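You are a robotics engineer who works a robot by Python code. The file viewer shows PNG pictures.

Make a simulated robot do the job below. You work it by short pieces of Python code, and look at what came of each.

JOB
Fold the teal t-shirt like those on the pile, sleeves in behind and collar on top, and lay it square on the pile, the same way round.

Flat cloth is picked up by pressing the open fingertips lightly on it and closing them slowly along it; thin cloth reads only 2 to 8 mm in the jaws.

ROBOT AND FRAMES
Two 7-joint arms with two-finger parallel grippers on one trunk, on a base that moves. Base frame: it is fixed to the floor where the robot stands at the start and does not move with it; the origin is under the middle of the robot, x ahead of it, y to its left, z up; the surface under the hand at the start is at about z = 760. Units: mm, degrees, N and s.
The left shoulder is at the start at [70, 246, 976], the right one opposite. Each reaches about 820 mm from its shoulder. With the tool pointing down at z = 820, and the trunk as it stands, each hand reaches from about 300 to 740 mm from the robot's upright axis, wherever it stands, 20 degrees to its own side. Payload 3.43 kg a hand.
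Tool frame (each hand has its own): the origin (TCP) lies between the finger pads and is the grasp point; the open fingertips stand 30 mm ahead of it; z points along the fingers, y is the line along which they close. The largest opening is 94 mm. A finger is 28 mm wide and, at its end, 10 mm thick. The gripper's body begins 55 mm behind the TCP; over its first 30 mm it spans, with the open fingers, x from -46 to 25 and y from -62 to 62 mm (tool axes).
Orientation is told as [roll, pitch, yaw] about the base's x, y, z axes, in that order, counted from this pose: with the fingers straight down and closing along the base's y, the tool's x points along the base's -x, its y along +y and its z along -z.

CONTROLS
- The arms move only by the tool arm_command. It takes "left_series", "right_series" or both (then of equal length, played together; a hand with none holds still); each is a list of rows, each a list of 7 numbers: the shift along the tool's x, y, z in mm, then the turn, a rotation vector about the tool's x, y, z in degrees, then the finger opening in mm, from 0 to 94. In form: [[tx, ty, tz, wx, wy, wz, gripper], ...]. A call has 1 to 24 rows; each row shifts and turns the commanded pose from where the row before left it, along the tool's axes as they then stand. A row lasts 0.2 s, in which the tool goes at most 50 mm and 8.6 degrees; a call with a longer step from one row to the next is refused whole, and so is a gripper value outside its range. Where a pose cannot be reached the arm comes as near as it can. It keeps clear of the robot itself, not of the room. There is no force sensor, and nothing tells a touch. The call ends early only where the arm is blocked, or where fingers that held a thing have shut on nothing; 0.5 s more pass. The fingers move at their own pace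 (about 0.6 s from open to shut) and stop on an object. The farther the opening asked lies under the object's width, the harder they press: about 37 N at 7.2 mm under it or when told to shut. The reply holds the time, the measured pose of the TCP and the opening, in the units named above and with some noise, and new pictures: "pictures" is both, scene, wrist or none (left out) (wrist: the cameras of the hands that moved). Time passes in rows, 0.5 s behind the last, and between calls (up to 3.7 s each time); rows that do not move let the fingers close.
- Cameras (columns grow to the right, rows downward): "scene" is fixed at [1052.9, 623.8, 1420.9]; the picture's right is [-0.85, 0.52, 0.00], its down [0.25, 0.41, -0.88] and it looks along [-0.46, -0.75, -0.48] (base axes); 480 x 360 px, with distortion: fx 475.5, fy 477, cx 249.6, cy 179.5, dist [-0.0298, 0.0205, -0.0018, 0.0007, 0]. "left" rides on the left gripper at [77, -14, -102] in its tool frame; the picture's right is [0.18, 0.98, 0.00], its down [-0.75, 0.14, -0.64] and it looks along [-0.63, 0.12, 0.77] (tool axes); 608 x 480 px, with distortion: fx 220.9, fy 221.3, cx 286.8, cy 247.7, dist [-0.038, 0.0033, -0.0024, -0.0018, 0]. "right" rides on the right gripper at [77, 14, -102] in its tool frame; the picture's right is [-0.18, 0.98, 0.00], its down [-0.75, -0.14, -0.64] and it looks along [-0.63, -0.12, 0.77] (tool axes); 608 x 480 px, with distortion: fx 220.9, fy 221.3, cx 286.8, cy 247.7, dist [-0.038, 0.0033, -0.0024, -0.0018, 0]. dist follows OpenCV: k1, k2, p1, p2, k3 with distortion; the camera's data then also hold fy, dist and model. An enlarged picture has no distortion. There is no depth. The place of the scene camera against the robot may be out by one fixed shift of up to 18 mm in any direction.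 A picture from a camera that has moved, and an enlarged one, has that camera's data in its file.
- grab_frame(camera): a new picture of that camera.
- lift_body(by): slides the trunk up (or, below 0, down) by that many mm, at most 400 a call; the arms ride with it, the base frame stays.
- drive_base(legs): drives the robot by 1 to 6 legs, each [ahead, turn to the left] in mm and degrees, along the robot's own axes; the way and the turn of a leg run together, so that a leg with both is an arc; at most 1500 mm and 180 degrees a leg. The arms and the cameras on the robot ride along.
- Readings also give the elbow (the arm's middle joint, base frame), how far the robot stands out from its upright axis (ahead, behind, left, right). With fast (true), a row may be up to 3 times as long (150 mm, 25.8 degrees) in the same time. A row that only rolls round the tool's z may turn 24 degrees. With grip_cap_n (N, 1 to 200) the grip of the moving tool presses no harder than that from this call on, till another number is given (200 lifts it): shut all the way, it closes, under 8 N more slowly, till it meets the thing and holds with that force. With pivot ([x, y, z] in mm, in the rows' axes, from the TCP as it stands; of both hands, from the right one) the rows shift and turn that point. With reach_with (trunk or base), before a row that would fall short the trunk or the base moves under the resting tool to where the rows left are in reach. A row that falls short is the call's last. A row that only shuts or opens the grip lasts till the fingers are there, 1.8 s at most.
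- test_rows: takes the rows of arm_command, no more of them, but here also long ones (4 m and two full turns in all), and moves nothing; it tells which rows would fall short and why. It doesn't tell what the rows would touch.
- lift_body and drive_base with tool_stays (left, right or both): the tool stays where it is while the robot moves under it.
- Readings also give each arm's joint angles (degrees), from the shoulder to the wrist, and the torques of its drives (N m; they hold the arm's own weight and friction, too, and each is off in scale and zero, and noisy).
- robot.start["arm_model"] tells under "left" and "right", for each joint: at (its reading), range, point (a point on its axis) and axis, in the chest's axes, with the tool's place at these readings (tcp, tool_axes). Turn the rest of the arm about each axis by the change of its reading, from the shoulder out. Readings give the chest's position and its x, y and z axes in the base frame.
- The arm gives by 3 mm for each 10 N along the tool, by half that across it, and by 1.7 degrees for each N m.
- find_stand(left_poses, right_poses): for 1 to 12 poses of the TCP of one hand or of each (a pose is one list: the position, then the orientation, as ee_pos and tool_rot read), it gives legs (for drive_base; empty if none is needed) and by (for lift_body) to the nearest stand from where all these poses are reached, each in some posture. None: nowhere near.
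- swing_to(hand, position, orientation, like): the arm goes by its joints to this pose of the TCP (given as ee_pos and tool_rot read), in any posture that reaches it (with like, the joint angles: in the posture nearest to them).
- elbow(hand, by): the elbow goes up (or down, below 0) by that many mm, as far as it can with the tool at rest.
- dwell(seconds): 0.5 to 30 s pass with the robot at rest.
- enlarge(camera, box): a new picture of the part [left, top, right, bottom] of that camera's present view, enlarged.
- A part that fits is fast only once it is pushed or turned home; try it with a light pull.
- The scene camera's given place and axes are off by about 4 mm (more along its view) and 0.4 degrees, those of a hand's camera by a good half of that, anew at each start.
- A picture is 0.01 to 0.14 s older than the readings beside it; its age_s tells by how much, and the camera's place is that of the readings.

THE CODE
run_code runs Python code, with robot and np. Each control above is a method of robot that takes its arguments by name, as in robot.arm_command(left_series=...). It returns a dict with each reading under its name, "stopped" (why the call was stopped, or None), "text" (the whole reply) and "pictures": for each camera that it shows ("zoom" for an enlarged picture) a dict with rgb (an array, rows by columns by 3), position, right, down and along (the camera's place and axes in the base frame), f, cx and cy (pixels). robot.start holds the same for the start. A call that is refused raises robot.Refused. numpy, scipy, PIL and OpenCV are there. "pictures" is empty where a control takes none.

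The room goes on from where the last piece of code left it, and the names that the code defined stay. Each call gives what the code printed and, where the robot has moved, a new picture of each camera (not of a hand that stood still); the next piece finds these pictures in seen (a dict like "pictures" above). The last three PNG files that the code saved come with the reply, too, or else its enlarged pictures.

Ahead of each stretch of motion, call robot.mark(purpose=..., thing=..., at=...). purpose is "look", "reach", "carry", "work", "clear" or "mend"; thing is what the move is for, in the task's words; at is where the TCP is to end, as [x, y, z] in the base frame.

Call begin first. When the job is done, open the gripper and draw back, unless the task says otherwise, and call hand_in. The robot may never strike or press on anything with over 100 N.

Request:
begin()

```text
The code runs in /workdir/runs/start0.
t: 0.0
left_ee_pos: [597.4, 62.0, 1061.3]
left_tool_rot: [0.0, 0.0, 0.0]
left_gripper_width: 93.9
left_joint angles: [129.8, -11.9, 25.5, 24.1, 36.6, -133.3, 71.1]
left_joint torques: [19.92, 1.4, 3.05, -8.13, 0.28, -0.01, 0.1]
left_elbow: [303.0, 174.0, 1135.0]
right_ee_pos: [509.3, -320.9, 1048.3]
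right_tool_rot: [0.0, 0.0, 0.0]
right_gripper_width: 93.9
right_joint angles: [158.2, -14.0, -28.8, 80.0, 55.2, -104.9, 8.2]
right_joint torques: [13.91, -1.44, -3.71, -7.66, 0.25, 0.02, 0.25]
right_elbow: [200.0, -190.0, 1230.0]
trunk travel left (down, up): [-556.0, 284.0]
robot x, y, heading: [-2.3, -1.6, 0.0]
stands out: [650.0, 270.0, 310.0, 380.0]
chest position: [0.2, -0.1, 975.7]
chest axes: [[1.0, 0.0, -0.0002], [0.0, 1.0, 0.0001], [0.0002, -0.0001, 1.0]]
at 0 s; pictures: scene, right, left
```

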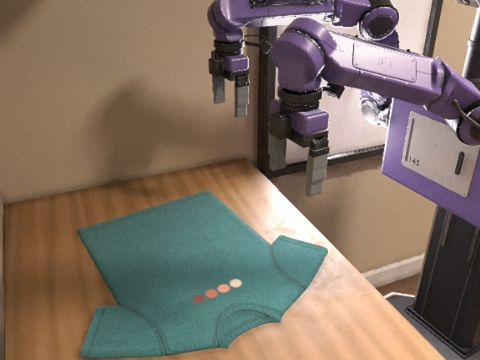

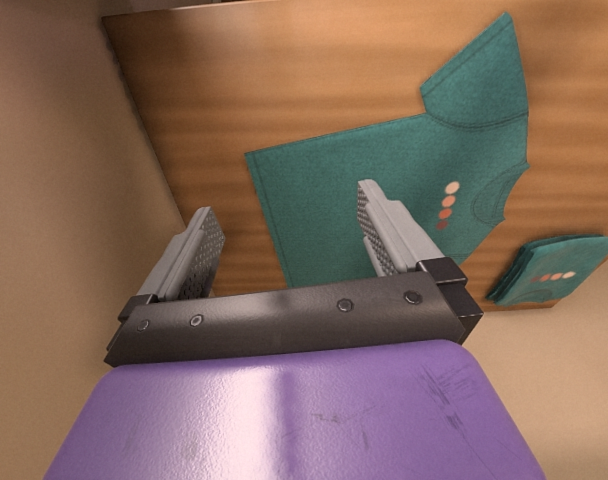

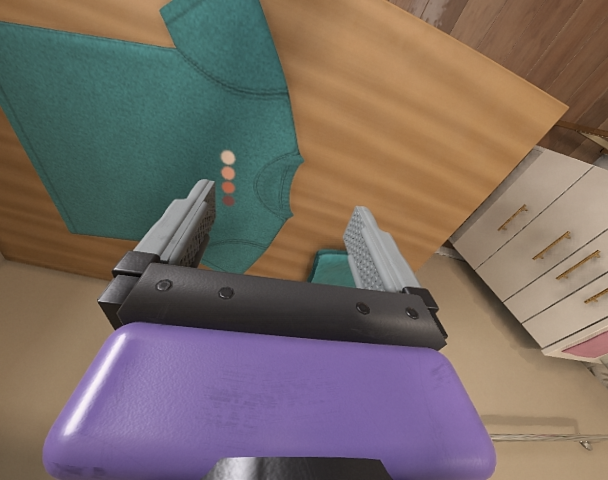

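```python
import numpy as np, cv2, json
from PIL import Image
s=robot.start
print(s.keys())
print(s['text'])
for k,p in s['pictures'].items():
    print(k,{a:(b if a!='rgb' else b.shape) for a,b in p.items()})
print(s['arm_model'])
z=robot.enlarge(camera='right',box=[470,210,608,320])
Image.fromarray(z['pictures']['zoom']['rgb']).save('z1.png')
print({a:(b if a!='rgb' else b.shape) for a,b in z['pictures']['zoom'].items()})
z2=robot.enlarge(camera='scene',box=[60,170,340,360])
Image.fromarray(z2['pictures']['zoom']['rgb']).save('z2.png')
```

```text
dict_keys(['stopped', 'text', 't', 'left_ee_pos', 'left_tool_rot', 'left_gripper_width', 'left_joint angles', 'left_joint torques', 'left_elbow', 'right_ee_pos', 'right_tool_rot', 'right_gripper_width', 'right_joint angles', 'right_joint torques', 'right_elbow', 'trunk travel left (down, up)', 'robot x, y, heading', 'stands out', 'chest position', 'chest axes', 'pictures', 'arm_model'])
t: 0.0
left_ee_pos: [597.4, 62.0, 1061.3]
left_tool_rot: [0.0, 0.0, 0.0]
left_gripper_width: 93.9
left_joint angles: [129.8, -11.9, 25.5, 24.1, 36.6, -133.3, 71.1]
left_joint torques: [19.92, 1.4, 3.05, -8.13, 0.28, -0.01, 0.1]
left_elbow: [303.0, 174.0, 1135.0]
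right_ee_pos: [509.3, -320.9, 1048.3]
right_tool_rot: [0.0, 0.0, 0.0]
right_gripper_width: 93.9
right_joint angles: [158.2, -14.0, -28.8, 80.0, 55.2, -104.9, 8.2]
right_joint torques: [13.91, -1.44, -3.71, -7.66, 0.25, 0.02, 0.25]
right_elbow: [200.0, -190.0, 1230.0]
trunk travel left (down, up): [-556.0, 284.0]
robot x, y, heading: [-2.3, -1.6, 0.0]
stands out: [650.0, 270.0, 310.0, 380.0]
chest position: [0.2, -0.1, 975.7]
chest axes: [[1.0, 0.0, -0.0002], [0.0, 1.0, 0.0001], [0.0002, -0.0001, 1.0]]
scene {'position': array([1052.9,  623.8, 1420.9]), 'right': array([-0.8522,  0.5233,  0.    ]), 'down': array([ 0.2504,  0.4078, -0.8781]), 'along': array([-0.4595, -0.7483, -0.4785]), 'f': 475.5, 'cx': 249.6, 'cy': 179.5, 'fy': 477.0, 'dist': array([-0.0298,  0.0205, -0.0018,  0.0007,  0.    ]), 'model': 'radial', 'age_s': 0.021, 'rgb': (360, 480, 3)}
right {'position': array([ 433.4, -307.2, 1151.1]), 'right': array([0.1842, 0.9829, 0.001 ]), 'down': array([ 0.7532, -0.1419,  0.6423]), 'along': array([ 0.6315, -0.1176, -0.7665]), 'f': 220.9, 'cx': 286.8, 'cy': 247.7, 'fy': 221.3, 'dist': array([-0.038 ,  0.0033, -0.0024, -0.0018,  0.    ]), 'model': 'radial', 'age_s': 0.032, 'rgb': (480, 608, 3)}
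left {'position': array([ 521.1,   47.8, 1163.2]), 'right': array([-1.829e-01,  9.831e-01, -5.000e-04]), 'down': array([0.7529, 0.1404, 0.6429]), 'along': array([ 0.6322,  0.1172, -0.7659]), 'f': 220.9, 'cx': 286.8, 'cy': 247.7, 'fy': 221.3, 'dist': array([-0.038 ,  0.0033, -0.0024, -0.0018,  0.    ]), 'model': 'radial', 'age_s': 0.021, 'rgb': (480, 608, 3)}
{'left': {'at': [129.83, -11.92, 25.51, 24.15, 36.56, -133.29, 71.14], 'range': [[-66.0, 170.0], [-23.0, 147.0], [-147.0, 147.0], [2.0, 144.0], [-164.0, 164.0], [-164.0, 164.0], [-172.0, 172.0]], 'point': [[69.8, 177.1, 0.1], [69.8, 246.3, 0.1], [135.1, 228.4, 54.5], [302.5, 174.1, 159.3], [393.5, 144.4, 215.6], [596.9, 62.3, 275.9], [596.9, 62.3, 220.9]], 'axis': [[0.0, -1.0, 0.0001], [-0.6407, 0.0001, 0.7678], [-0.7513, 0.2065, -0.6269], [0.419, 0.8831, -0.2113], [-0.8941, 0.3608, -0.2652], [-0.8201, -0.279, 0.4995], [-0.0011, 0.0008, 1.0]], 'slides': [False, False, False, False, False, False, False], 'tcp': [597.1, 62.1, 85.9], 'tool_axes': [[-1.0, 0.0007, -0.0011], [0.0007, 1.0, -0.0008], [0.0011, -0.0008, -1.0]]}, 'right': {'at': [158.18, -13.96, -28.81, 79.95, 55.15, -104.9, 8.24], 'range': [[-66.0, 170.0], [-23.0, 147.0], [-147.0, 147.0], [2.0, 144.0], [-164.0, 164.0], [-164.0, 164.0], [-172.0, 172.0]], 'point': [[69.8, -177.0, 0.1], [69.8, -246.2, 0.1], [101.2, -225.2, 78.4], [199.6, -190.2, 254.5], [302.7, -225.5, 275.9], [508.9, -320.7, 262.9], [508.9, -320.7, 207.9]], 'axis': [[0.0, -1.0, 0.0001], [0.9284, 0.0, -0.3715], [0.3605, 0.2414, 0.901], [0.3689, 0.8503, -0.3754], [0.9064, -0.4185, -0.057], [0.1247, -0.8569, -0.5002], [0.0004, 0.0001, -1.0]], 'slides': [False, False, False, False, False, False, False], 'tcp': [509.0, -320.7, 72.9], 'tool_axes': [[-1.0, -0.0004, -0.0004], [-0.0004, 1.0, 0.0001], [0.0004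, 0.0001, -1.0]]}}
{'position': array([ 433.4, -307.2, 1151.1]), 'right': array([0.1842, 0.9829, 0.001 ]), 'down': array([ 0.7532, -0.1419,  0.6423]), 'along': array([ 0.6315, -0.1176, -0.7665]), 'f': 821.8, 'cx': -703.5, 'cy': 163.5, 'age_s': 0.032, 'rgb': (480, 608, 3)}
at 0 s; pictures: z1.png, z2.png
```

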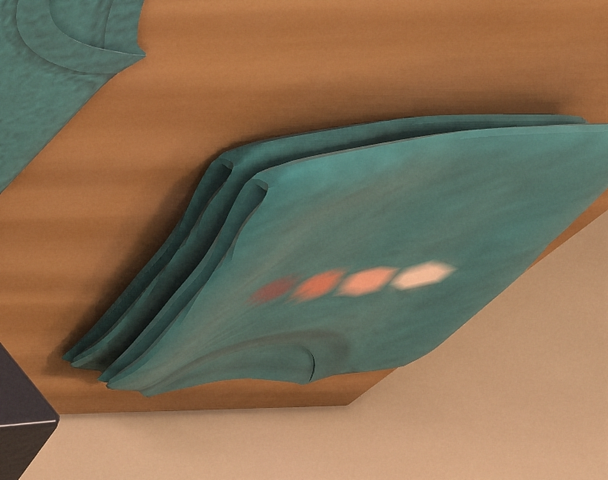

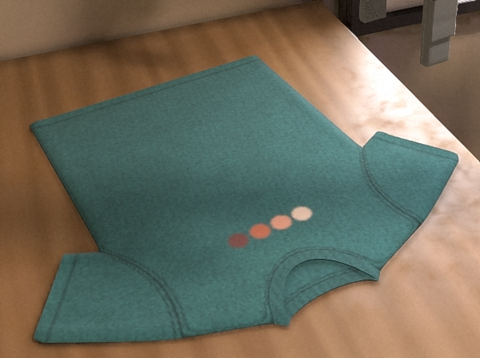

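```python
def proj(p,P):
    P=np.asarray(P,float); d=P-p['position']
    x=d@p['right']; y=d@p['down']; z=d@p['along']
    z=np.where(z<1,np.nan,z)
    x=x/z;y=y/z
    if 'dist' in p and p['dist'] is not None:
        k1,k2,p1,p2,k3=p['dist']; r2=x*x+y*y
        bad=r2>4.5
        f=1+k1*r2+k2*r2**2+k3*r2**3
        x,y=x*f+2*p1*x*y+p2*(r2+2*x*x), y*f+p1*(r2+2*y*y)+2*p2*x*y
        x=np.where(bad,np.nan,x)
    return np.stack([p['f']*x+p['cx'],p.get('fy',p['f'])*y+p['cy']],-1)
def ray(p,uv):
    K=np.array([[p['f'],0,p['cx']],[0,p.get('fy',p['f']),p['cy']],[0,0,1.]])
    dist=np.array(p['dist']) if 'dist' in p else np.zeros(5)
    n=cv2.undistortPointsIter(np.array([[uv]],float),K,dist,None,None,(3,100,1e-9))[0,0]
    d=n[0]*p['right']+n[1]*p['down']+p['along']
    return d/np.linalg.norm(d)
def hit(p,uv,z=760):
    d=ray(p,uv); t=(z-p['position'][2])/d[2]
    return p['position']+t*d
def tri(obs):
    A=np.zeros((3,3));b=np.zeros(3)
    for p,uv in obs:
        d=ray(p,uv);M=np.eye(3)-np.outer(d,d);A+=M;b+=M@p['position']
    X=np.linalg.solve(A,b)
    return X,[np.round(proj(p,X)-uv,1) for p,uv in obs]
def ortho(p,z=760,xr=(250,1150),yr=(-700,700),s=0.8,grid=100):
    # up=+x, left=+y
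    xs=np.arange(xr[1],xr[0],-1/s); ys=np.arange(yr[1],yr[0],-1/s)
    X,Y=np.meshgrid(xs,ys,indexing='ij')
    uv=proj(p,np.stack([X,Y,np.full_like(X,z)],-1))
    uv=np.nan_to_num(uv,nan=-100).astype(np.float32)
    im=cv2.remap(p['rgb'],uv[...,0],uv[...,1],cv2.INTER_CUBIC)
    if grid:
        ov=im.copy()
        for x in range(int(np.ceil(xr[0]/grid))*grid,int(xr[1])+1,grid):
            r=int(round((xr[1]-x)*s)); cv2.line(ov,(0,r),(im.shape[1],r),(255,255,255),1)
        for y in range(int(np.ceil(yr[0]/grid))*grid,int(yr[1])+1,grid):
            c=int(round((yr[1]-y)*s)); cv2.line(ov,(c,0),(c,im.shape[0]),(255,255,255),1)
        im=cv2.addWeighted(im,0.75,ov,0.25,0)
        for x in range(int(np.ceil(xr[0]/grid))*grid,int(xr[1])+1,grid):
            r=int(round((xr[1]-x)*s)); cv2.putText(im,str(x),(2,r-2),0,0.4,(255,255,0),1)
        for y in range(int(np.ceil(yr[0]/grid))*grid,int(yr[1])+1,grid):
            c=int(round((yr[1]-y)*s)); cv2.putText(im,str(y),(c+2,12),0,0.4,(255,255,0),1)
    return im
def save(im,n): Image.fromarray(im).save(n)
P0=s['pictures']
for k in P0: save(ortho(P0[k]),f'o_{k}.png')
```

```text
at 0 s; pictures: o_scene.png, o_right.png, o_left.png
```

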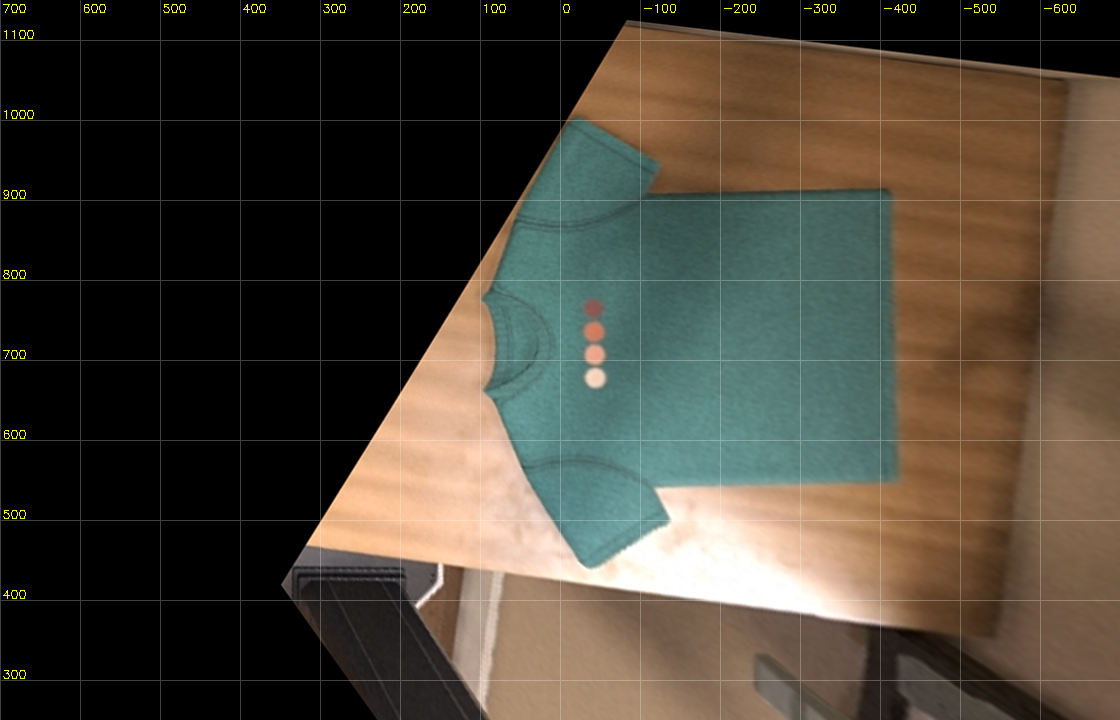

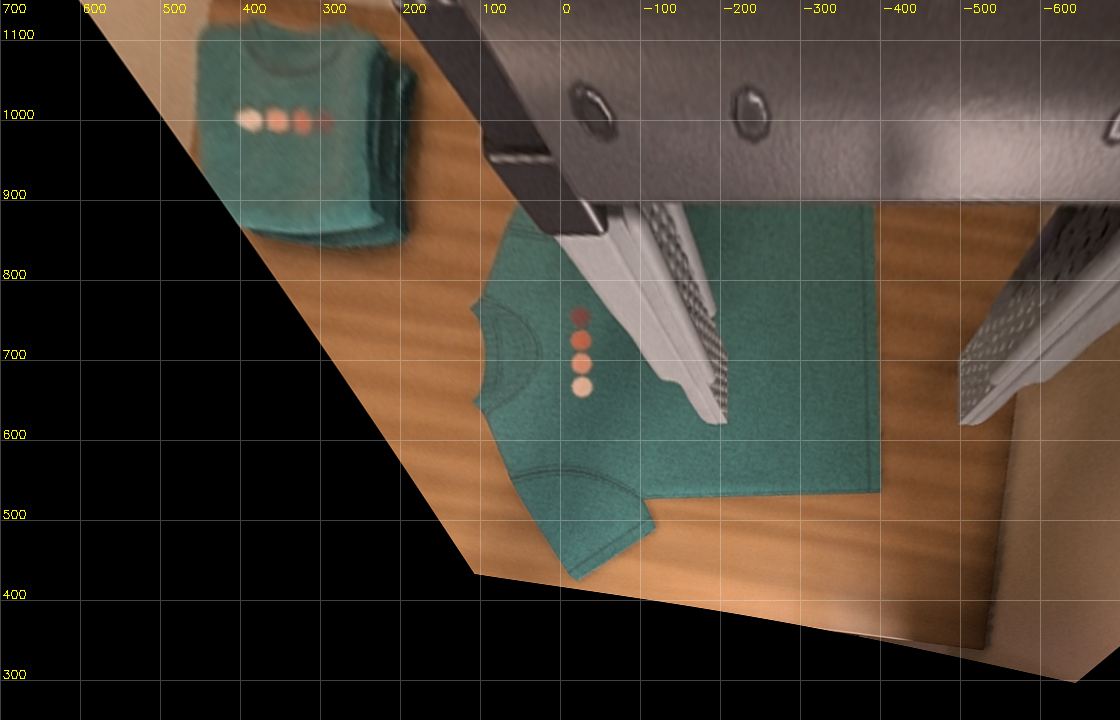

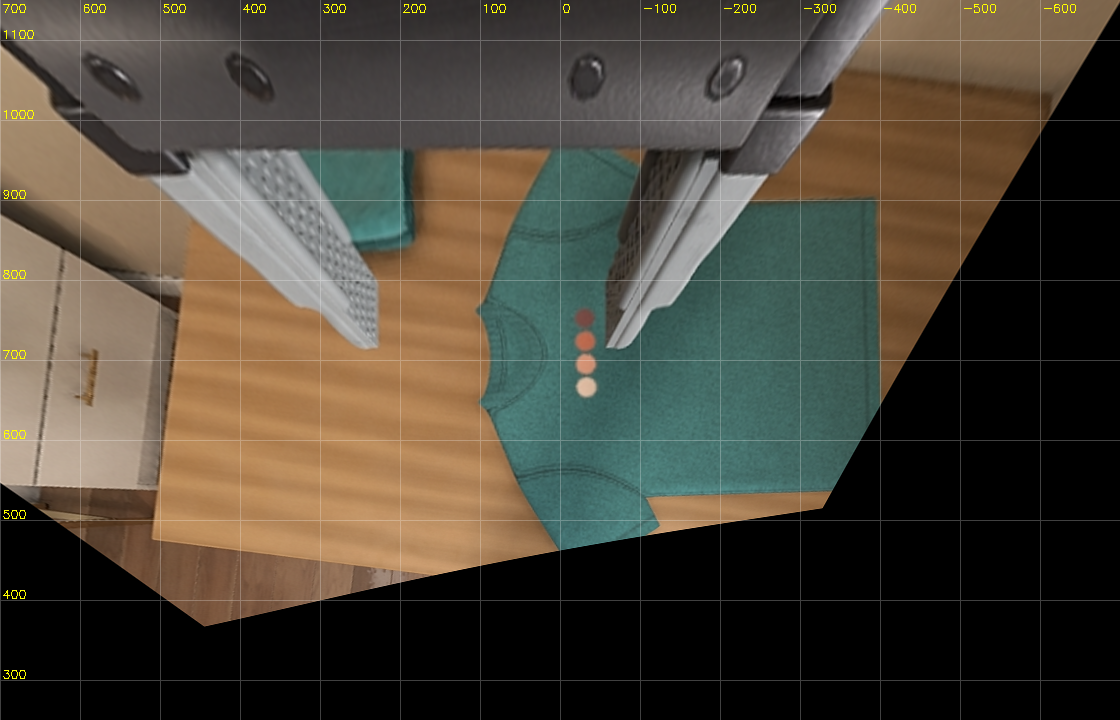

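```python
def zoom(cam,box,n=None):
    z=robot.enlarge(camera=cam,box=box)['pictures']['zoom']
    if n: save(z['rgb'],n)
    return z
zs1=zoom('scene',[320,180,480,360],'z1.png')
zl1=zoom('left',[400,80,608,380],'z2.png')
zl2=zoom('left',[290,230,370,295],'z3.png')
```

```text
at 0 s; pictures: z1.png, z2.png, z3.png
```

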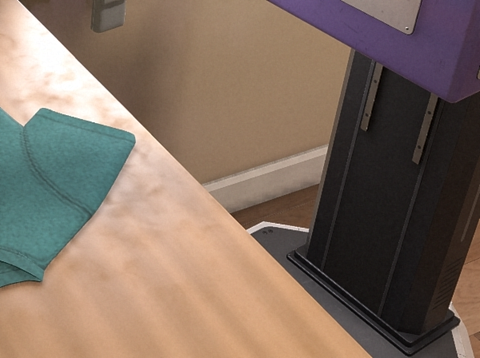

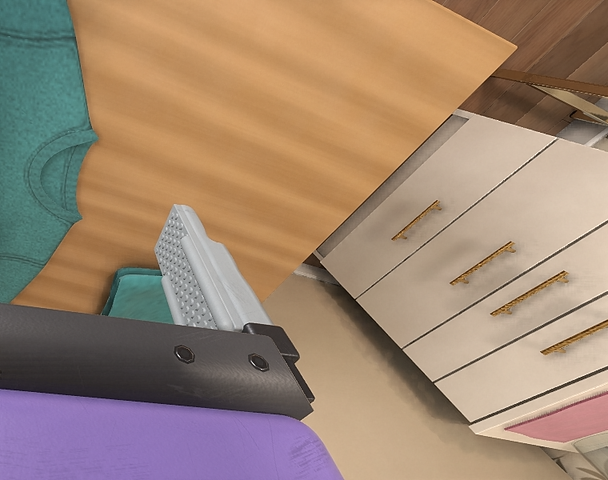

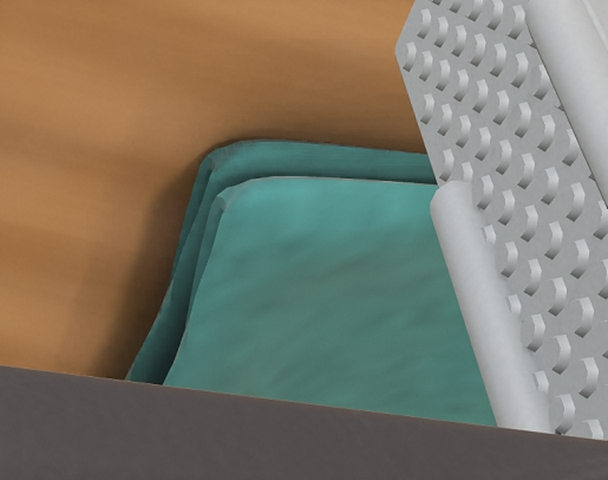

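```python
zr1=zoom('right',[470,210,608,320])
print('top corner',tri([(zl2,(226,190)),(zr1,(260,177))]))
print('low corner',tri([(zl2,(212,152)),(zr1,(224,153))]))
zr2=zoom('right',[400,130,560,256],'z1.png')
zl3=zoom('left',[180,120,340,246],'z2.png')
zs3=zoom('scene',[170,255,310,360],'z3.png')
def dots(p):
    im=p['rgb'].astype(int); return im
for z in (780,790,800):
    print(z,[np.round(hit(zr1,uv,z)[:2]) for uv in [(260,177),(106,385),(415,362),(150,396),(310,383),(272,290),(425,275)]])
```

```text
top corner (array([839.51303733, 182.41030381, 792.44993291]), [array([-2.1,  5.2]), array([ 0.4, -3. ])])
low corner (array([841.24464194, 181.39780798, 770.58164574]), [array([-0.3,  0.7]), array([-0. , -0.4])])
780 [array([856., 200.]), array([1070.,  202.]), array([1081.,  414.]), array([1092.,  241.]), array([1096.,  353.]), array([971., 265.]), array([973., 357.])]
790 [array([845., 187.]), array([1053.,  188.]), array([1063.,  395.]), array([1074.,  227.]), array([1078.,  335.]), array([957., 249.]), array([959., 339.])]
800 [array([833., 173.]), array([1036.,  174.]), array([1046.,  375.]), array([1056.,  212.]), array([1060.,  318.]), array([942., 234.]), array([944., 321.])]
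at 0 s; pictures: z1.png, z2.png, z3.png
```

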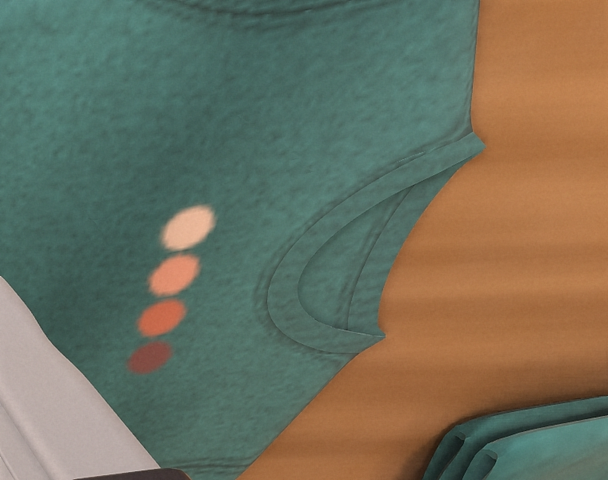

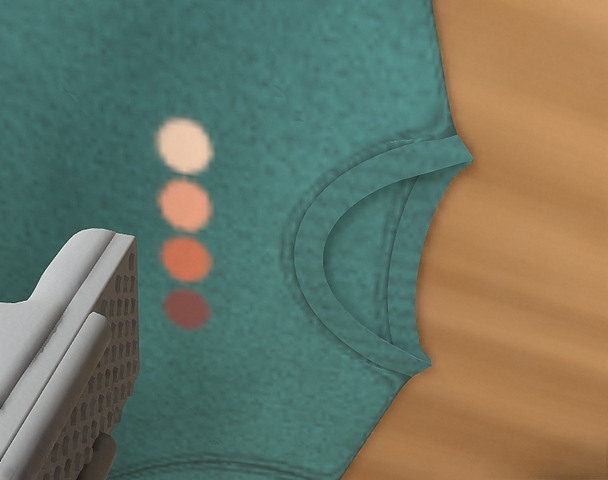

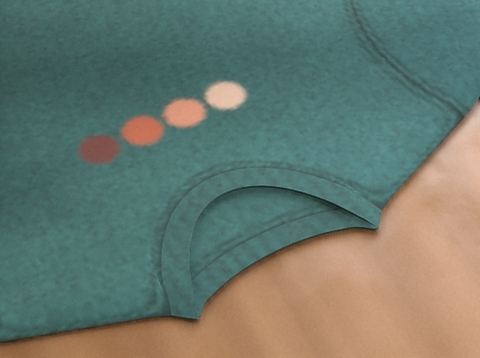

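```python
R=[(188,228),(174,274),(162,318),(150,357),(484,147),(385,337)]
L=[(185,146),(185,206),(186,260),(187,310),(473,160),(432,366)]
S=[(226,95),(185,112),(143,131),(99,150),(378,228),(197,320)]
for r,l,sc in zip(R,L,S):
    X,e=tri([(zr2,r),(zl3,l)]); print(np.round(X,1),e, 'scene at z',np.round(hit(zs3,sc,X[2])-X,1))
zr4=zoom('right',[235,130,300,185]);zl4=zoom('left',[0,0,200,160]);
zr5=zoom('right',[400,0,560,126],'z1.png'); zl5=zoom('left',[140,0,300,126],'z2.png')
save(ortho(zr1,z=793,xr=(780,1130),yr=(130,450),s=2.2,grid=50),'z3.png')
```

```text
[664.4 -30.2 766.2] [array([-0.2,  0.6]), array([ 0.2, -0.6])] scene at z [16.7 -5.8  0. ]
[693.  -29.7 766.2] [array([-0.3,  1.1]), array([ 0.4, -1.1])] scene at z [16.8 -5.9  0. ]
[721.5 -28.8 766.9] [array([-0.1,  0.2]), array([ 0.1, -0.2])] scene at z [17.6 -4.6  0. ]
[750.3 -28.  766.4] [array([-0.1,  0.3]), array([ 0.1, -0.3])] scene at z [17.9 -5.2  0. ]
[645.4 103.2 767.1] [array([-0.9,  1.5]), array([ 0.7, -1.5])] scene at z [19.9 -0.7  0. ]
[760.3 107.1 766.9] [array([-0.1, -0.1]), array([-0.1,  0.1])] scene at z [20.3 -1.   0. ]
at 0 s; pictures: z1.png, z2.png, z3.png
```

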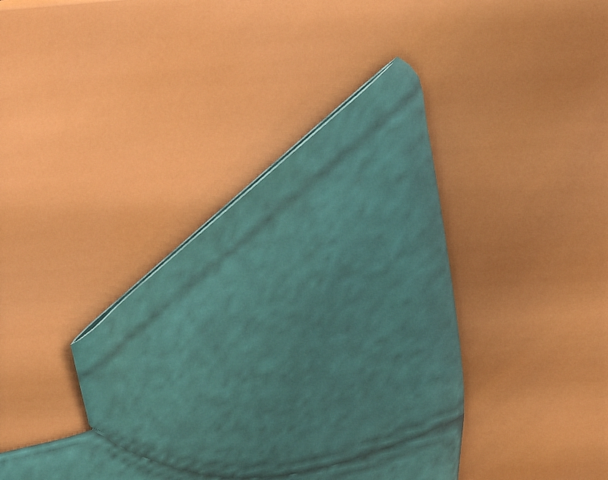

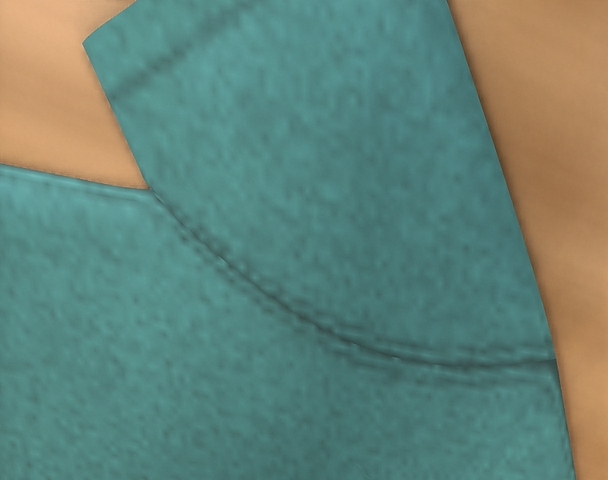

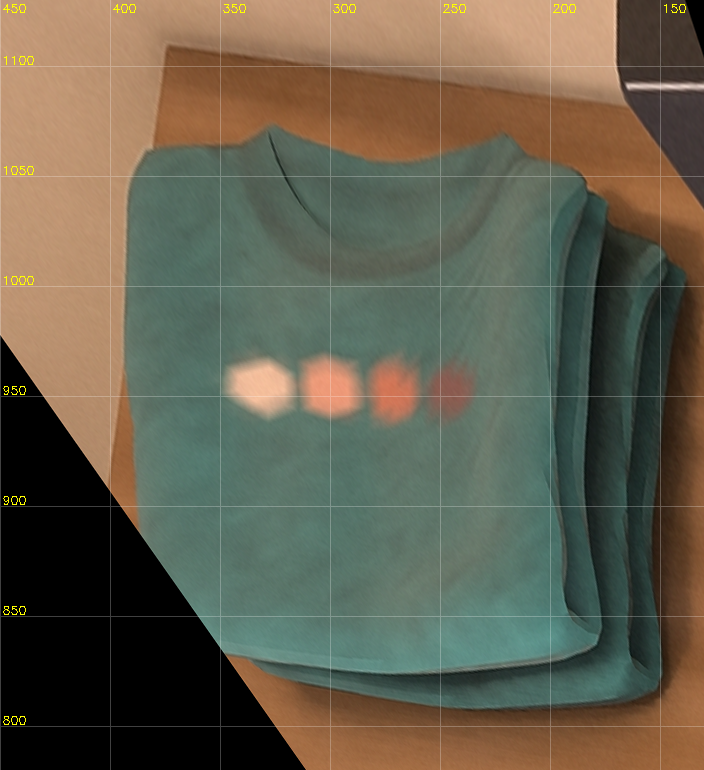

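```python
SC=dict(P0['scene']); 
def fixscene(p):
    q=dict(p); q['position']=p['position']-np.array([17.5,-5,0]); return q
a=ortho(P0['right'],z=765,xr=(380,1030),yr=(-450,150),s=1.5,grid=50)
b=ortho(P0['left'],z=765,xr=(380,1030),yr=(-450,150),s=1.5,grid=50)
c=ortho(fixscene(P0['scene']),z=765,xr=(380,1030),yr=(-450,150),s=1.5,grid=50)
save(a,'a.png');save(b,'b.png');save(c,'c.png')
for nm,uv in [('tableNL',(569,106))]: print(nm,hit(P0['left'],uv,761))
print('tableNR',hit(P0['right'],(103,17),761), hit(P0['right'],(290,0),761))
import inspect
print([m for m in dir(robot) if not m.startswith('_')])
```

```text
tableNL [475.60237747 508.05321466 761.        ]
tableNR [ 339.12348878 -525.21294694  761.        ] [ 371.33764741 -290.5310759   761.        ]
['Refused', 'start']
at 0 s; pictures: a.png, b.png, c.png
```

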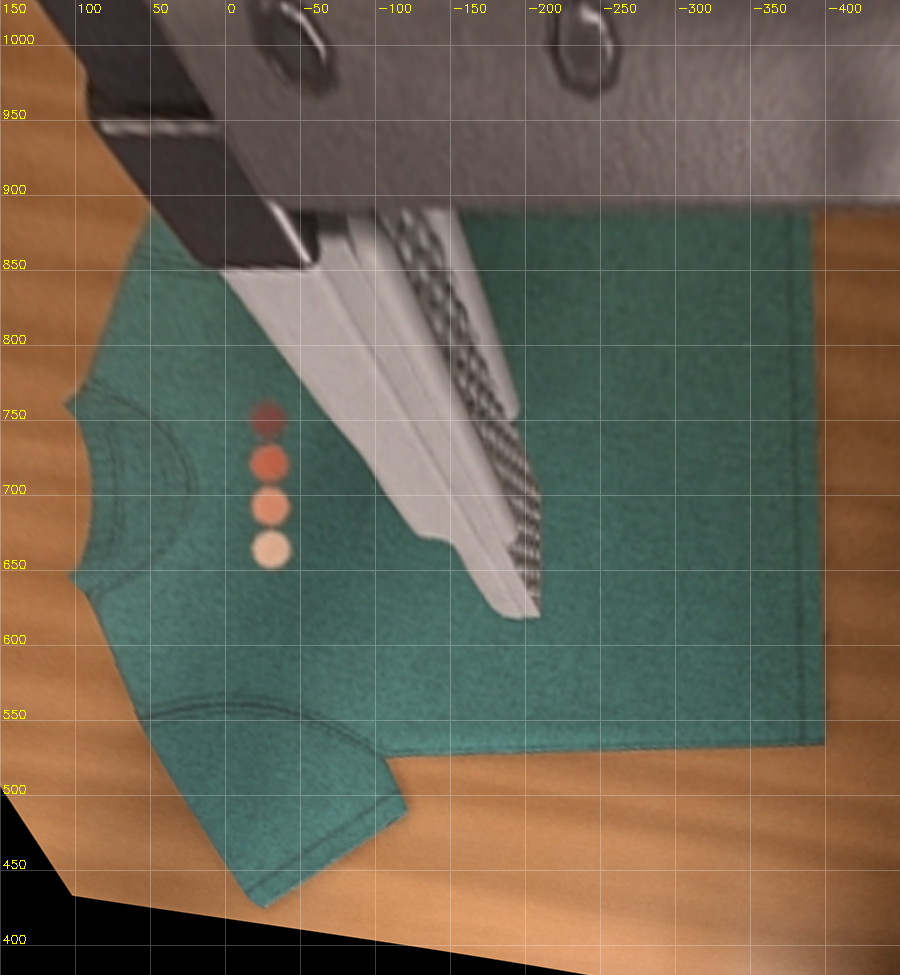

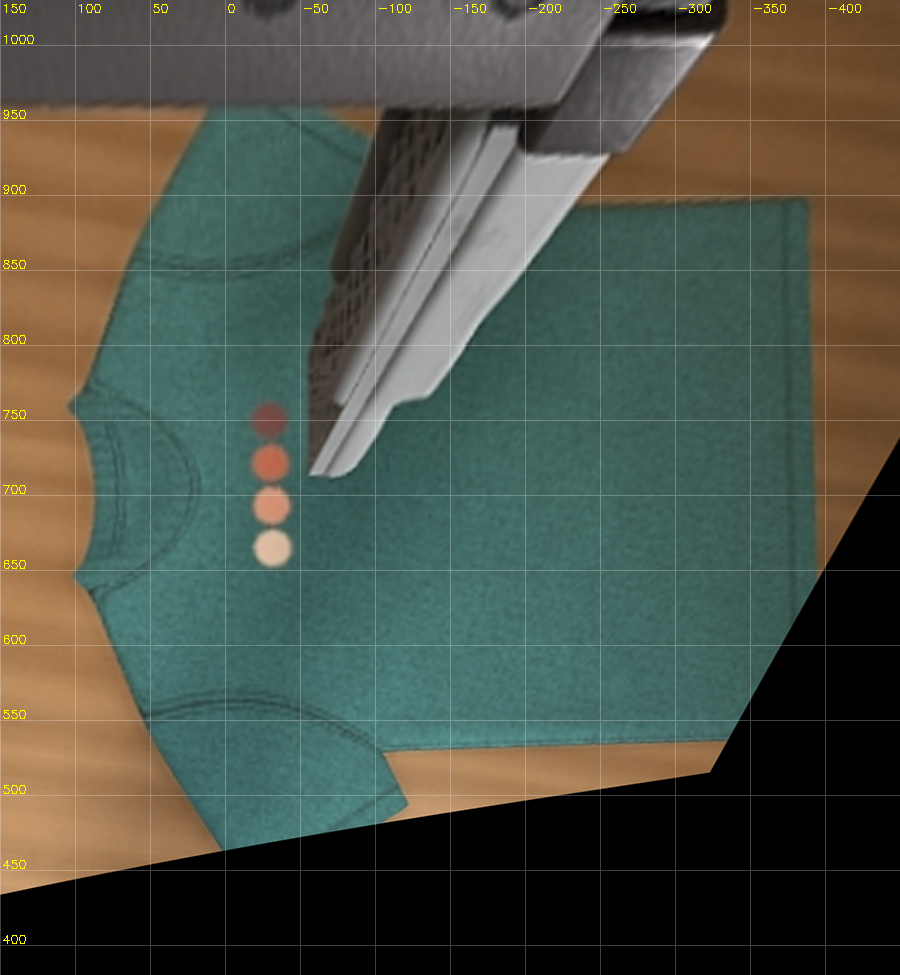

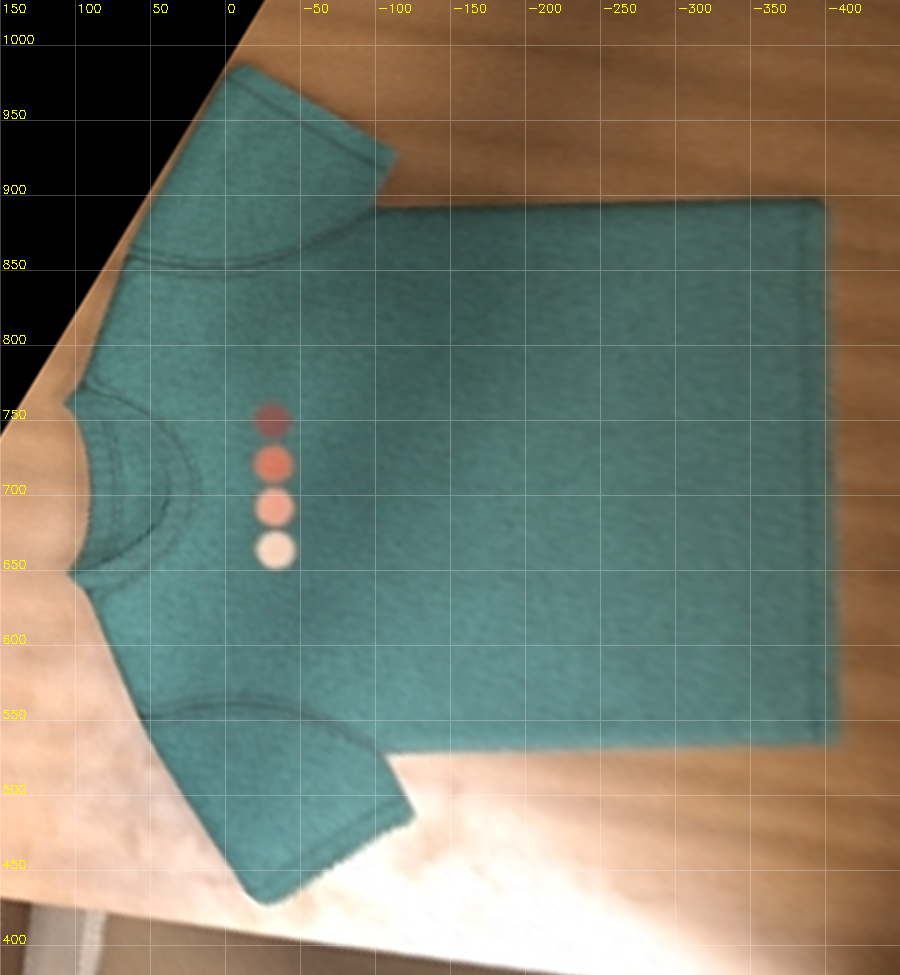

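```python
from scipy.optimize import least_squares
from scipy.spatial.transform import Rotation as Rot
zb=fixscene(zoom('scene',[370,270,480,360],'z1.png'))
zc=fixscene(zoom('scene',[350,70,480,240],'z2.png'))
zw=fixscene(zoom('scene',[230,0,480,190],'z3.png'))
zs=fixscene(zs1)
def sym(p,a,b):
    f=lambda v: np.r_[proj(p,[v[0],-v[1]-1.6,v[2]])-a, proj(p,[v[0],v[1]-1.6,v[2]])-b]
    r=least_squares(f,[50,80,400]); return r.x.round(0),r.fun.round(1)
print('plate',sym(zs,(289,256),(408,352)))
print('rails',sym(zs,(363,129),(415,161)))
for L_,R_ in [([[801,70,790,0,0,-90]],[[813,-375,790,0,0,90]]),
              ([[1070,352,1040,0,0,-90]],[[1070,202,1040,0,0,90]]),
              ([[635,-145,790,0,0,0]],[[790,-145,790,0,0,180]])]:
    try:
        r=robot.find_stand(left_poses=L_,right_poses=R_); print(r['text'] if isinstance(r,dict) else r)
    except Exception as e: print('E',e)
```

```text
plate (array([-44., 119., 262.]), array([-0.3,  0.4,  0.3, -0.3]))
rails (array([-53.,  45., 575.]), array([ 0., -0., -0.,  0.]))
legs: [[300.0, 0.0]]
by: 0.0
legs: None
by: None
legs: [[300.0, 0.0]]
by: 0.0
at 0 s; pictures: scene, z1.png, z2.png, z3.png
```

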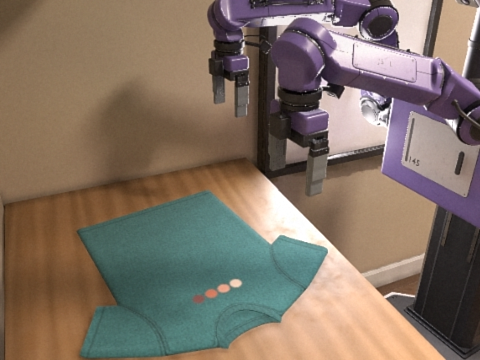

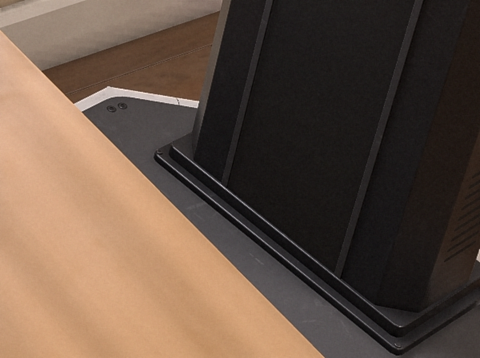

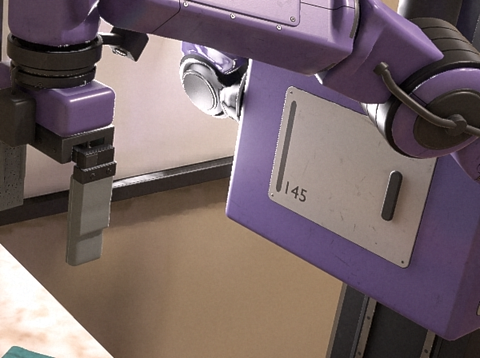

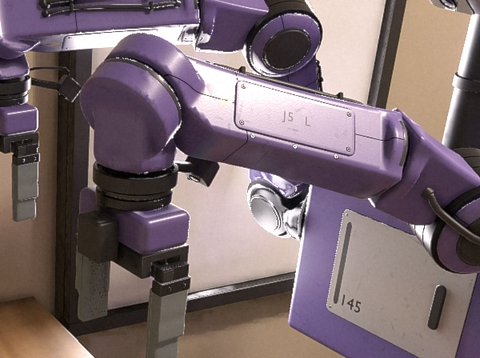

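```python
print('chest',sym(zc,(228,216),(443,338)))
print('panel top',sym(zc,(288,86),(440,124)),'bot',sym(zc,(269,199),(406,268)))
for uv in [(107,87),(74,104),(199,101),(479,254)]:
    print(uv,hit(zb,uv,250).round(0))
# arm model
AM=robot.start['arm_model']
def fk(h,q,full=False):
    m=AM[h]; R=np.eye(3); t=np.zeros(3); pts=[]
    for i in range(7):
        a=np.array(m['axis'][i]);a=a/np.linalg.norm(a);p=np.array(m['point'][i])
        pts.append(R@p+t)
        Ri=Rot.from_rotvec(a*np.radians(q[i]-m['at'][i])).as_matrix()
        t=R@(p-Ri@p)+t; R=R@Ri
    T=R@np.array(m['tcp'])+t; A=R@np.array(m['tool_axes']).T
    return (T,A,pts) if full else (T,A)
R0=np.array([[-1,0,0],[0,1,0],[0,0,-1.]])
def rpy2R(r): return Rot.from_euler('xyz',r,degrees=True).as_matrix()@R0
def R2rpy(R): return Rot.from_matrix(R@R0.T).as_euler('xyz',degrees=True)
def ik(h,P,R,q0,base=(0,0,0),cz=975.7):
    Rb=Rot.from_euler('z',base[2],degrees=True).as_matrix()
    Pl=Rb.T@(np.array(P,float)-np.array([base[0],base[1],cz])); Rl=Rb.T@R
    rg=np.array(AM[h]['range'])
    def f(q):
        T,A=fk(h,q); return np.r_[T-Pl,200*Rot.from_matrix(A@Rl.T).as_rotvec(),0.02*(q-q0)]
    r=least_squares(f,np.clip(q0,rg[:,0]+2.1,rg[:,1]-2.1),bounds=(rg[:,0]+2,rg[:,1]-2))
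    T,A,pts=fk(h,r.x,True)
    return r.x,np.linalg.norm(r.fun[:6]),[Rb@p+np.array([base[0],base[1],cz]) for p in pts]
for pl,pr in [([[607,70,790,0,0,-90]],[[619,-375,790,0,0,90]]),([[700,70,790,0,0,-90]],[[700,-375,790,0,0,90]]),([[900,352,900,0,-40,-90]],[[900,202,900,0,0,90]]),([[950,352,850,0,0,0]],None),([[1050,352,850,0,0,0]],None),([[1050,352,850,0,-50,0]],None)]:
    try:
        kw=dict(left_poses=pl); 
        if pr: kw['right_poses']=pr
        print(pl,robot.find_stand(**kw)['text'].replace('\n',' '))
    except Exception as e: print('E',e)
```

```text
chest (array([128., 157., 814.]), array([-1.1,  2. ,  0.9, -1.7]))
panel top (array([ 129.,   94., 1026.]), array([ 3.4, -8.9, -2.9,  7.8])) bot (array([128.,  97., 868.]), array([ 0., -0., -0.,  0.]))
(107, 87) [ -83. -214.  250.]
(74, 104) [ -41. -214.  250.]
(199, 101) [-140. -157.  250.]
(479, 254) [-193.   88.  250.]
[[607, 70, 790, 0, 0, -90]] legs: [[75.0, 0.0]] by: 0.0
[[700, 70, 790, 0, 0, -90]] legs: [[0.0, -26.6], [167.7, 0.0], [0.0, 26.6]] by: 0.0
[[900, 352, 900, 0, -40, -90]] legs: [[0.0, 21.8], [403.9, 0.0], [0.0, -6.8]] by: 0.0
[[950, 352, 850, 0, 0, 0]] legs: [[0.0, 11.3], [382.4, 0.0], [0.0, -11.3]] by: 0.0
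[[1050, 352, 850, 0, 0, 0]] legs: [[0.0, 21.8], [403.9, 0.0], [0.0, -51.8]] by: 0.0
[[1050, 352, 850, 0, -50, 0]] legs: [[375.0, 0.0]] by: 0.0
at 0 s; pictures: scene
```

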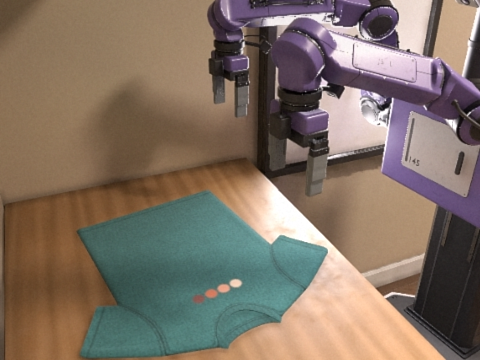

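```python
CMD={h:[np.array(s[h+'_ee_pos'],float),rpy2R(s[h+'_tool_rot']),94.0] for h in ('left','right')}
LAST=s
def mkrows(h,poses,start=None):
    P,R,g=start or CMD[h]; rows=[]
    for P2,R2,g2 in poses:
        d=R.T@(np.array(P2,float)-P); w=Rot.from_matrix(R.T@R2).as_rotvec(degrees=True)
        rows.append([float(x) for x in (*d,*w,g2)]); P=np.array(P2,float);R=R2
    return rows
def slerp(Ra,Rb,t): return Ra@Rot.from_rotvec(t*Rot.from_matrix(Ra.T@Rb).as_rotvec()).as_matrix()
def ease(n,a=0.25):
    t=np.linspace(0,1,2001); v=np.minimum(1,np.minimum(t,1-t)/a+0.05) if a>0 else np.ones_like(t)
    c=np.cumsum(v);c=(c-c[0])/(c[-1]-c[0]); return np.interp(np.arange(1,n+1)/n,t,c)
def line(a,b,n,e=0.25):
    return [[np.array(a[0],float)+(np.array(b[0],float)-a[0])*t,slerp(a[1],b[1],t),a[2]+(b[2]-a[2])*t] for t in ease(n,e)]
def status(r):
    print('t',r['t'],'stopped',r['stopped'],'base',r['robot x, y, heading'],'chest z',r['chest position'][2])
    for h in ('left','right'):
        print(' ',h,r[h+'_ee_pos'],r[h+'_tool_rot'],'w',r[h+'_gripper_width'],'err',np.round(np.array(r[h+'_ee_pos'])-CMD[h][0],1),'q',r[h+'_joint angles'],'tq',r[h+'_joint torques'],'elb',r[h+'_elbow'])
def go(left=None,right=None,test=False,pictures='none',**kw):
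    global LAST
    a={}
    if left: a['left_series']=mkrows('left',left)
    if right: a['right_series']=mkrows('right',right)
    if test:
        r=robot.test_rows(**a); print(r['text']); return r
    r=robot.arm_command(**a,pictures=pictures,**kw); LAST=r
    if left: CMD['left']=list(left[-1])
    if right: CMD['right']=list(right[-1])
    status(r)
    if r['stopped']: print(r['text'])
    return r
tgt=[np.array([355,-320,935.]),rpy2R([0,0,0]),94]
pl=line(CMD['right'],tgt,7)
go(right=pl,test=True)
robot.mark(purpose='look',thing='room for the base under the table',at=[355,-320,935])
r=go(right=pl)
print(r['text'])
```

```text
every row is in reach
t 2.2 stopped stopped in row 1 (right hand): the arm was blocked; the commanded pose is now the measured one base [-2.3, -1.6, 0.0] chest z 975.5
  left [597.6, 61.8, 1061.2] [0.0, 0.0, 0.0] w 93.9 err [ 0.2 -0.2 -0.1] q [129.6, -12.0, 25.5, 23.8, 36.7, -133.6, 71.3] tq [20.67, 1.67, 2.89, -7.26, 0.24, 0.09, 0.06] elb [303.0, 174.0, 1134.0]
  right [509.7, -320.2, 1048.5] [-0.3, -0.1, 0.0] w 93.9 err [154.7  -0.2 113.5] q [156.7, 36.5, 32.1, 79.9, -3.7, -116.6, 57.6] tq [13.82, -7.23, 5.44, -6.4, 0.33, -0.04, 0.21] elb [189.0, -406.0, 1188.0]
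t: 2.2
left_ee_pos: [597.6, 61.8, 1061.2]
left_tool_rot: [0.0, 0.0, 0.0]
left_gripper_width: 93.9
left_joint angles: [129.6, -12.0, 25.5, 23.8, 36.7, -133.6, 71.3]
left_joint torques: [20.67, 1.67, 2.89, -7.26, 0.24, 0.09, 0.06]
left_elbow: [303.0, 174.0, 1134.0]
right_ee_pos: [509.7, -320.2, 1048.5]
right_tool_rot: [-0.3, -0.1, 0.0]
right_gripper_width: 93.9
right_joint angles: [156.7, 36.5, 32.1, 79.9, -3.7, -116.6, 57.6]
right_joint torques: [13.82, -7.23, 5.44, -6.4, 0.33, -0.04, 0.21]
right_elbow: [189.0, -406.0, 1188.0]
right joints allow a turn about the tool's z of: [160.0, -270.0]
trunk travel left (down, up): [-556.0, 284.0]
robot x, y, heading: [-2.3, -1.6, 0.0]
stands out: [650.0, 270.0, 310.0, 480.0]
chest position: [0.2, -0.1, 975.5]
chest axes: [[1.0, -0.0001, -0.0002], [0.0001, 1.0, 0.0001], [0.0002, -0.0001, 1.0]]
stopped in row 1 (right hand): the arm was blocked; the commanded pose is now the measured one
t: 2.2
left_ee_pos: [597.6, 61.8, 1061.2]
left_tool_rot: [0.0, 0.0, 0.0]
left_gripper_width: 93.9
left_joint angles: [129.6, -12.0, 25.5, 23.8, 36.7, -133.6, 71.3]
left_joint torques: [20.67, 1.67, 2.89, -7.26, 0.24, 0.09, 0.06]
left_elbow: [303.0, 174.0, 1134.0]
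right_ee_pos: [509.7, -320.2, 1048.5]
right_tool_rot: [-0.3, -0.1, 0.0]
right_gripper_width: 93.9
right_joint angles: [156.7, 36.5, 32.1, 79.9, -3.7, -116.6, 57.6]
right_joint torques: [13.82, -7.23, 5.44, -6.4, 0.33, -0.04, 0.21]
right_elbow: [189.0, -406.0, 1188.0]
right joints allow a turn about the tool's z of: [160.0, -270.0]
trunk travel left (down, up): [-556.0, 284.0]
robot x, y, heading: [-2.3, -1.6, 0.0]
stands out: [650.0, 270.0, 310.0, 480.0]
chest position: [0.2, -0.1, 975.5]
chest axes: [[1.0, -0.0001, -0.0002], [0.0001, 1.0, 0.0001], [0.0002, -0.0001, 1.0]]
stopped in row 1 (right hand): the arm was blocked; the commanded pose is now the measured one
at 2 s; pictures: scene
```

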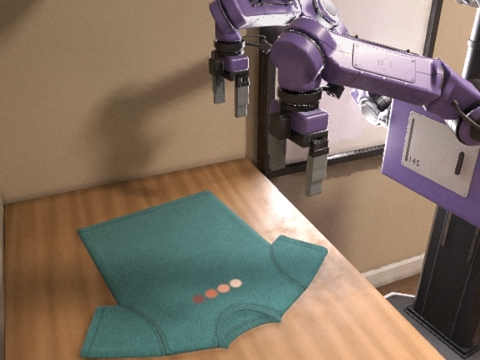

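```python
def sync(r,hs=('left','right')):
    for h in hs:
        CMD[h]=[np.array(r[h+'_ee_pos'],float),rpy2R(r[h+'_tool_rot']),CMD[h][2]]
sync(r,('right',))
zw2=fixscene(zoom('scene',[230,0,480,190],'z1.png'))
zw3=fixscene(zoom('scene',[330,0,460,100],'z2.png'))
SCf=fixscene(P0['scene'])
# wall plane from skirting board at the floor
for uv in [(203,213),(320,184)]: pass
print('skirting',hit(zs,(235,211),0).round(0),hit(zs,(320,183),0).round(0))
print('table far right corner',hit(SCf,(247,158),761).round(0),hit(SCf,(3,204),761).round(0))
print('elbow px',proj(zw3,[189,-406,1188]),proj(zw3,[189,-480,1188]))
fr=robot.grab_frame(camera='right')['pictures']['right']; save(fr['rgb'],'z3.png')
```

```text
skirting [-295. -452.    0.] [-533. -418.    0.]
table far right corner [ 335. -528.  761.] [1034. -630.  761.]
elbow px [-41.45870798  69.58663395] [-100.80241121   54.89200595]
at 2 s; pictures: z1.png, z2.png, z3.png
```

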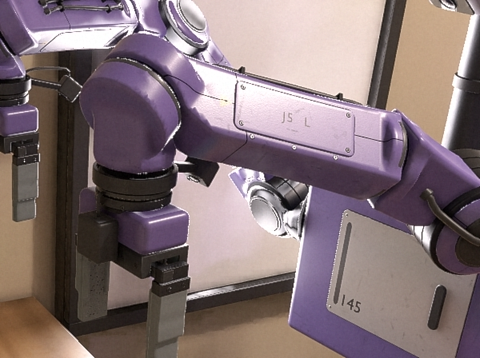

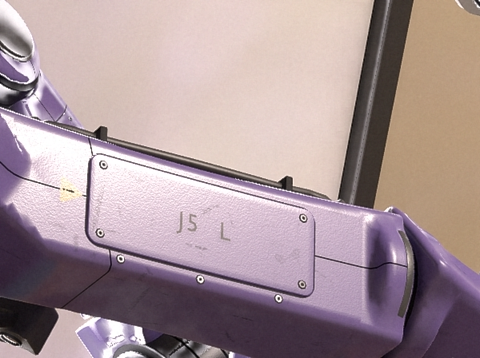

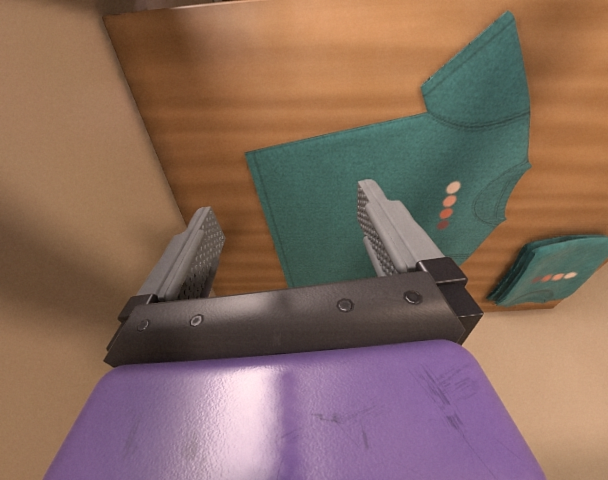

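```python
for uv in [(325,262),(465,122),(312,253),(455,111),(300,268),(320,281),(575,122),(590,135)]:
    print(uv,hit(zl1,uv,0).round(0))
zl6=zoom('left',[500,60,608,200],'z1.png')
zl7=zoom('left',[380,0,608,180],'z2.png')
save(ortho(P0['left'],z=0,xr=(0,2000),yr=(300,2300),s=0.45,grid=200),'z3.png')
```

```text
(325, 262) [1246. 1385.    0.]
(465, 122) [ 603. 1435.    0.]
(312, 253) [1209. 1291.    0.]
(455, 111) [ 579. 1368.    0.]
(300, 268) [1300. 1294.    0.]
(320, 281) [1358. 1443.    0.]
(575, 122) [ 533. 1806.    0.]
(590, 135) [ 559. 1909.    0.]
at 2 s; pictures: z1.png, z2.png, z3.png
```

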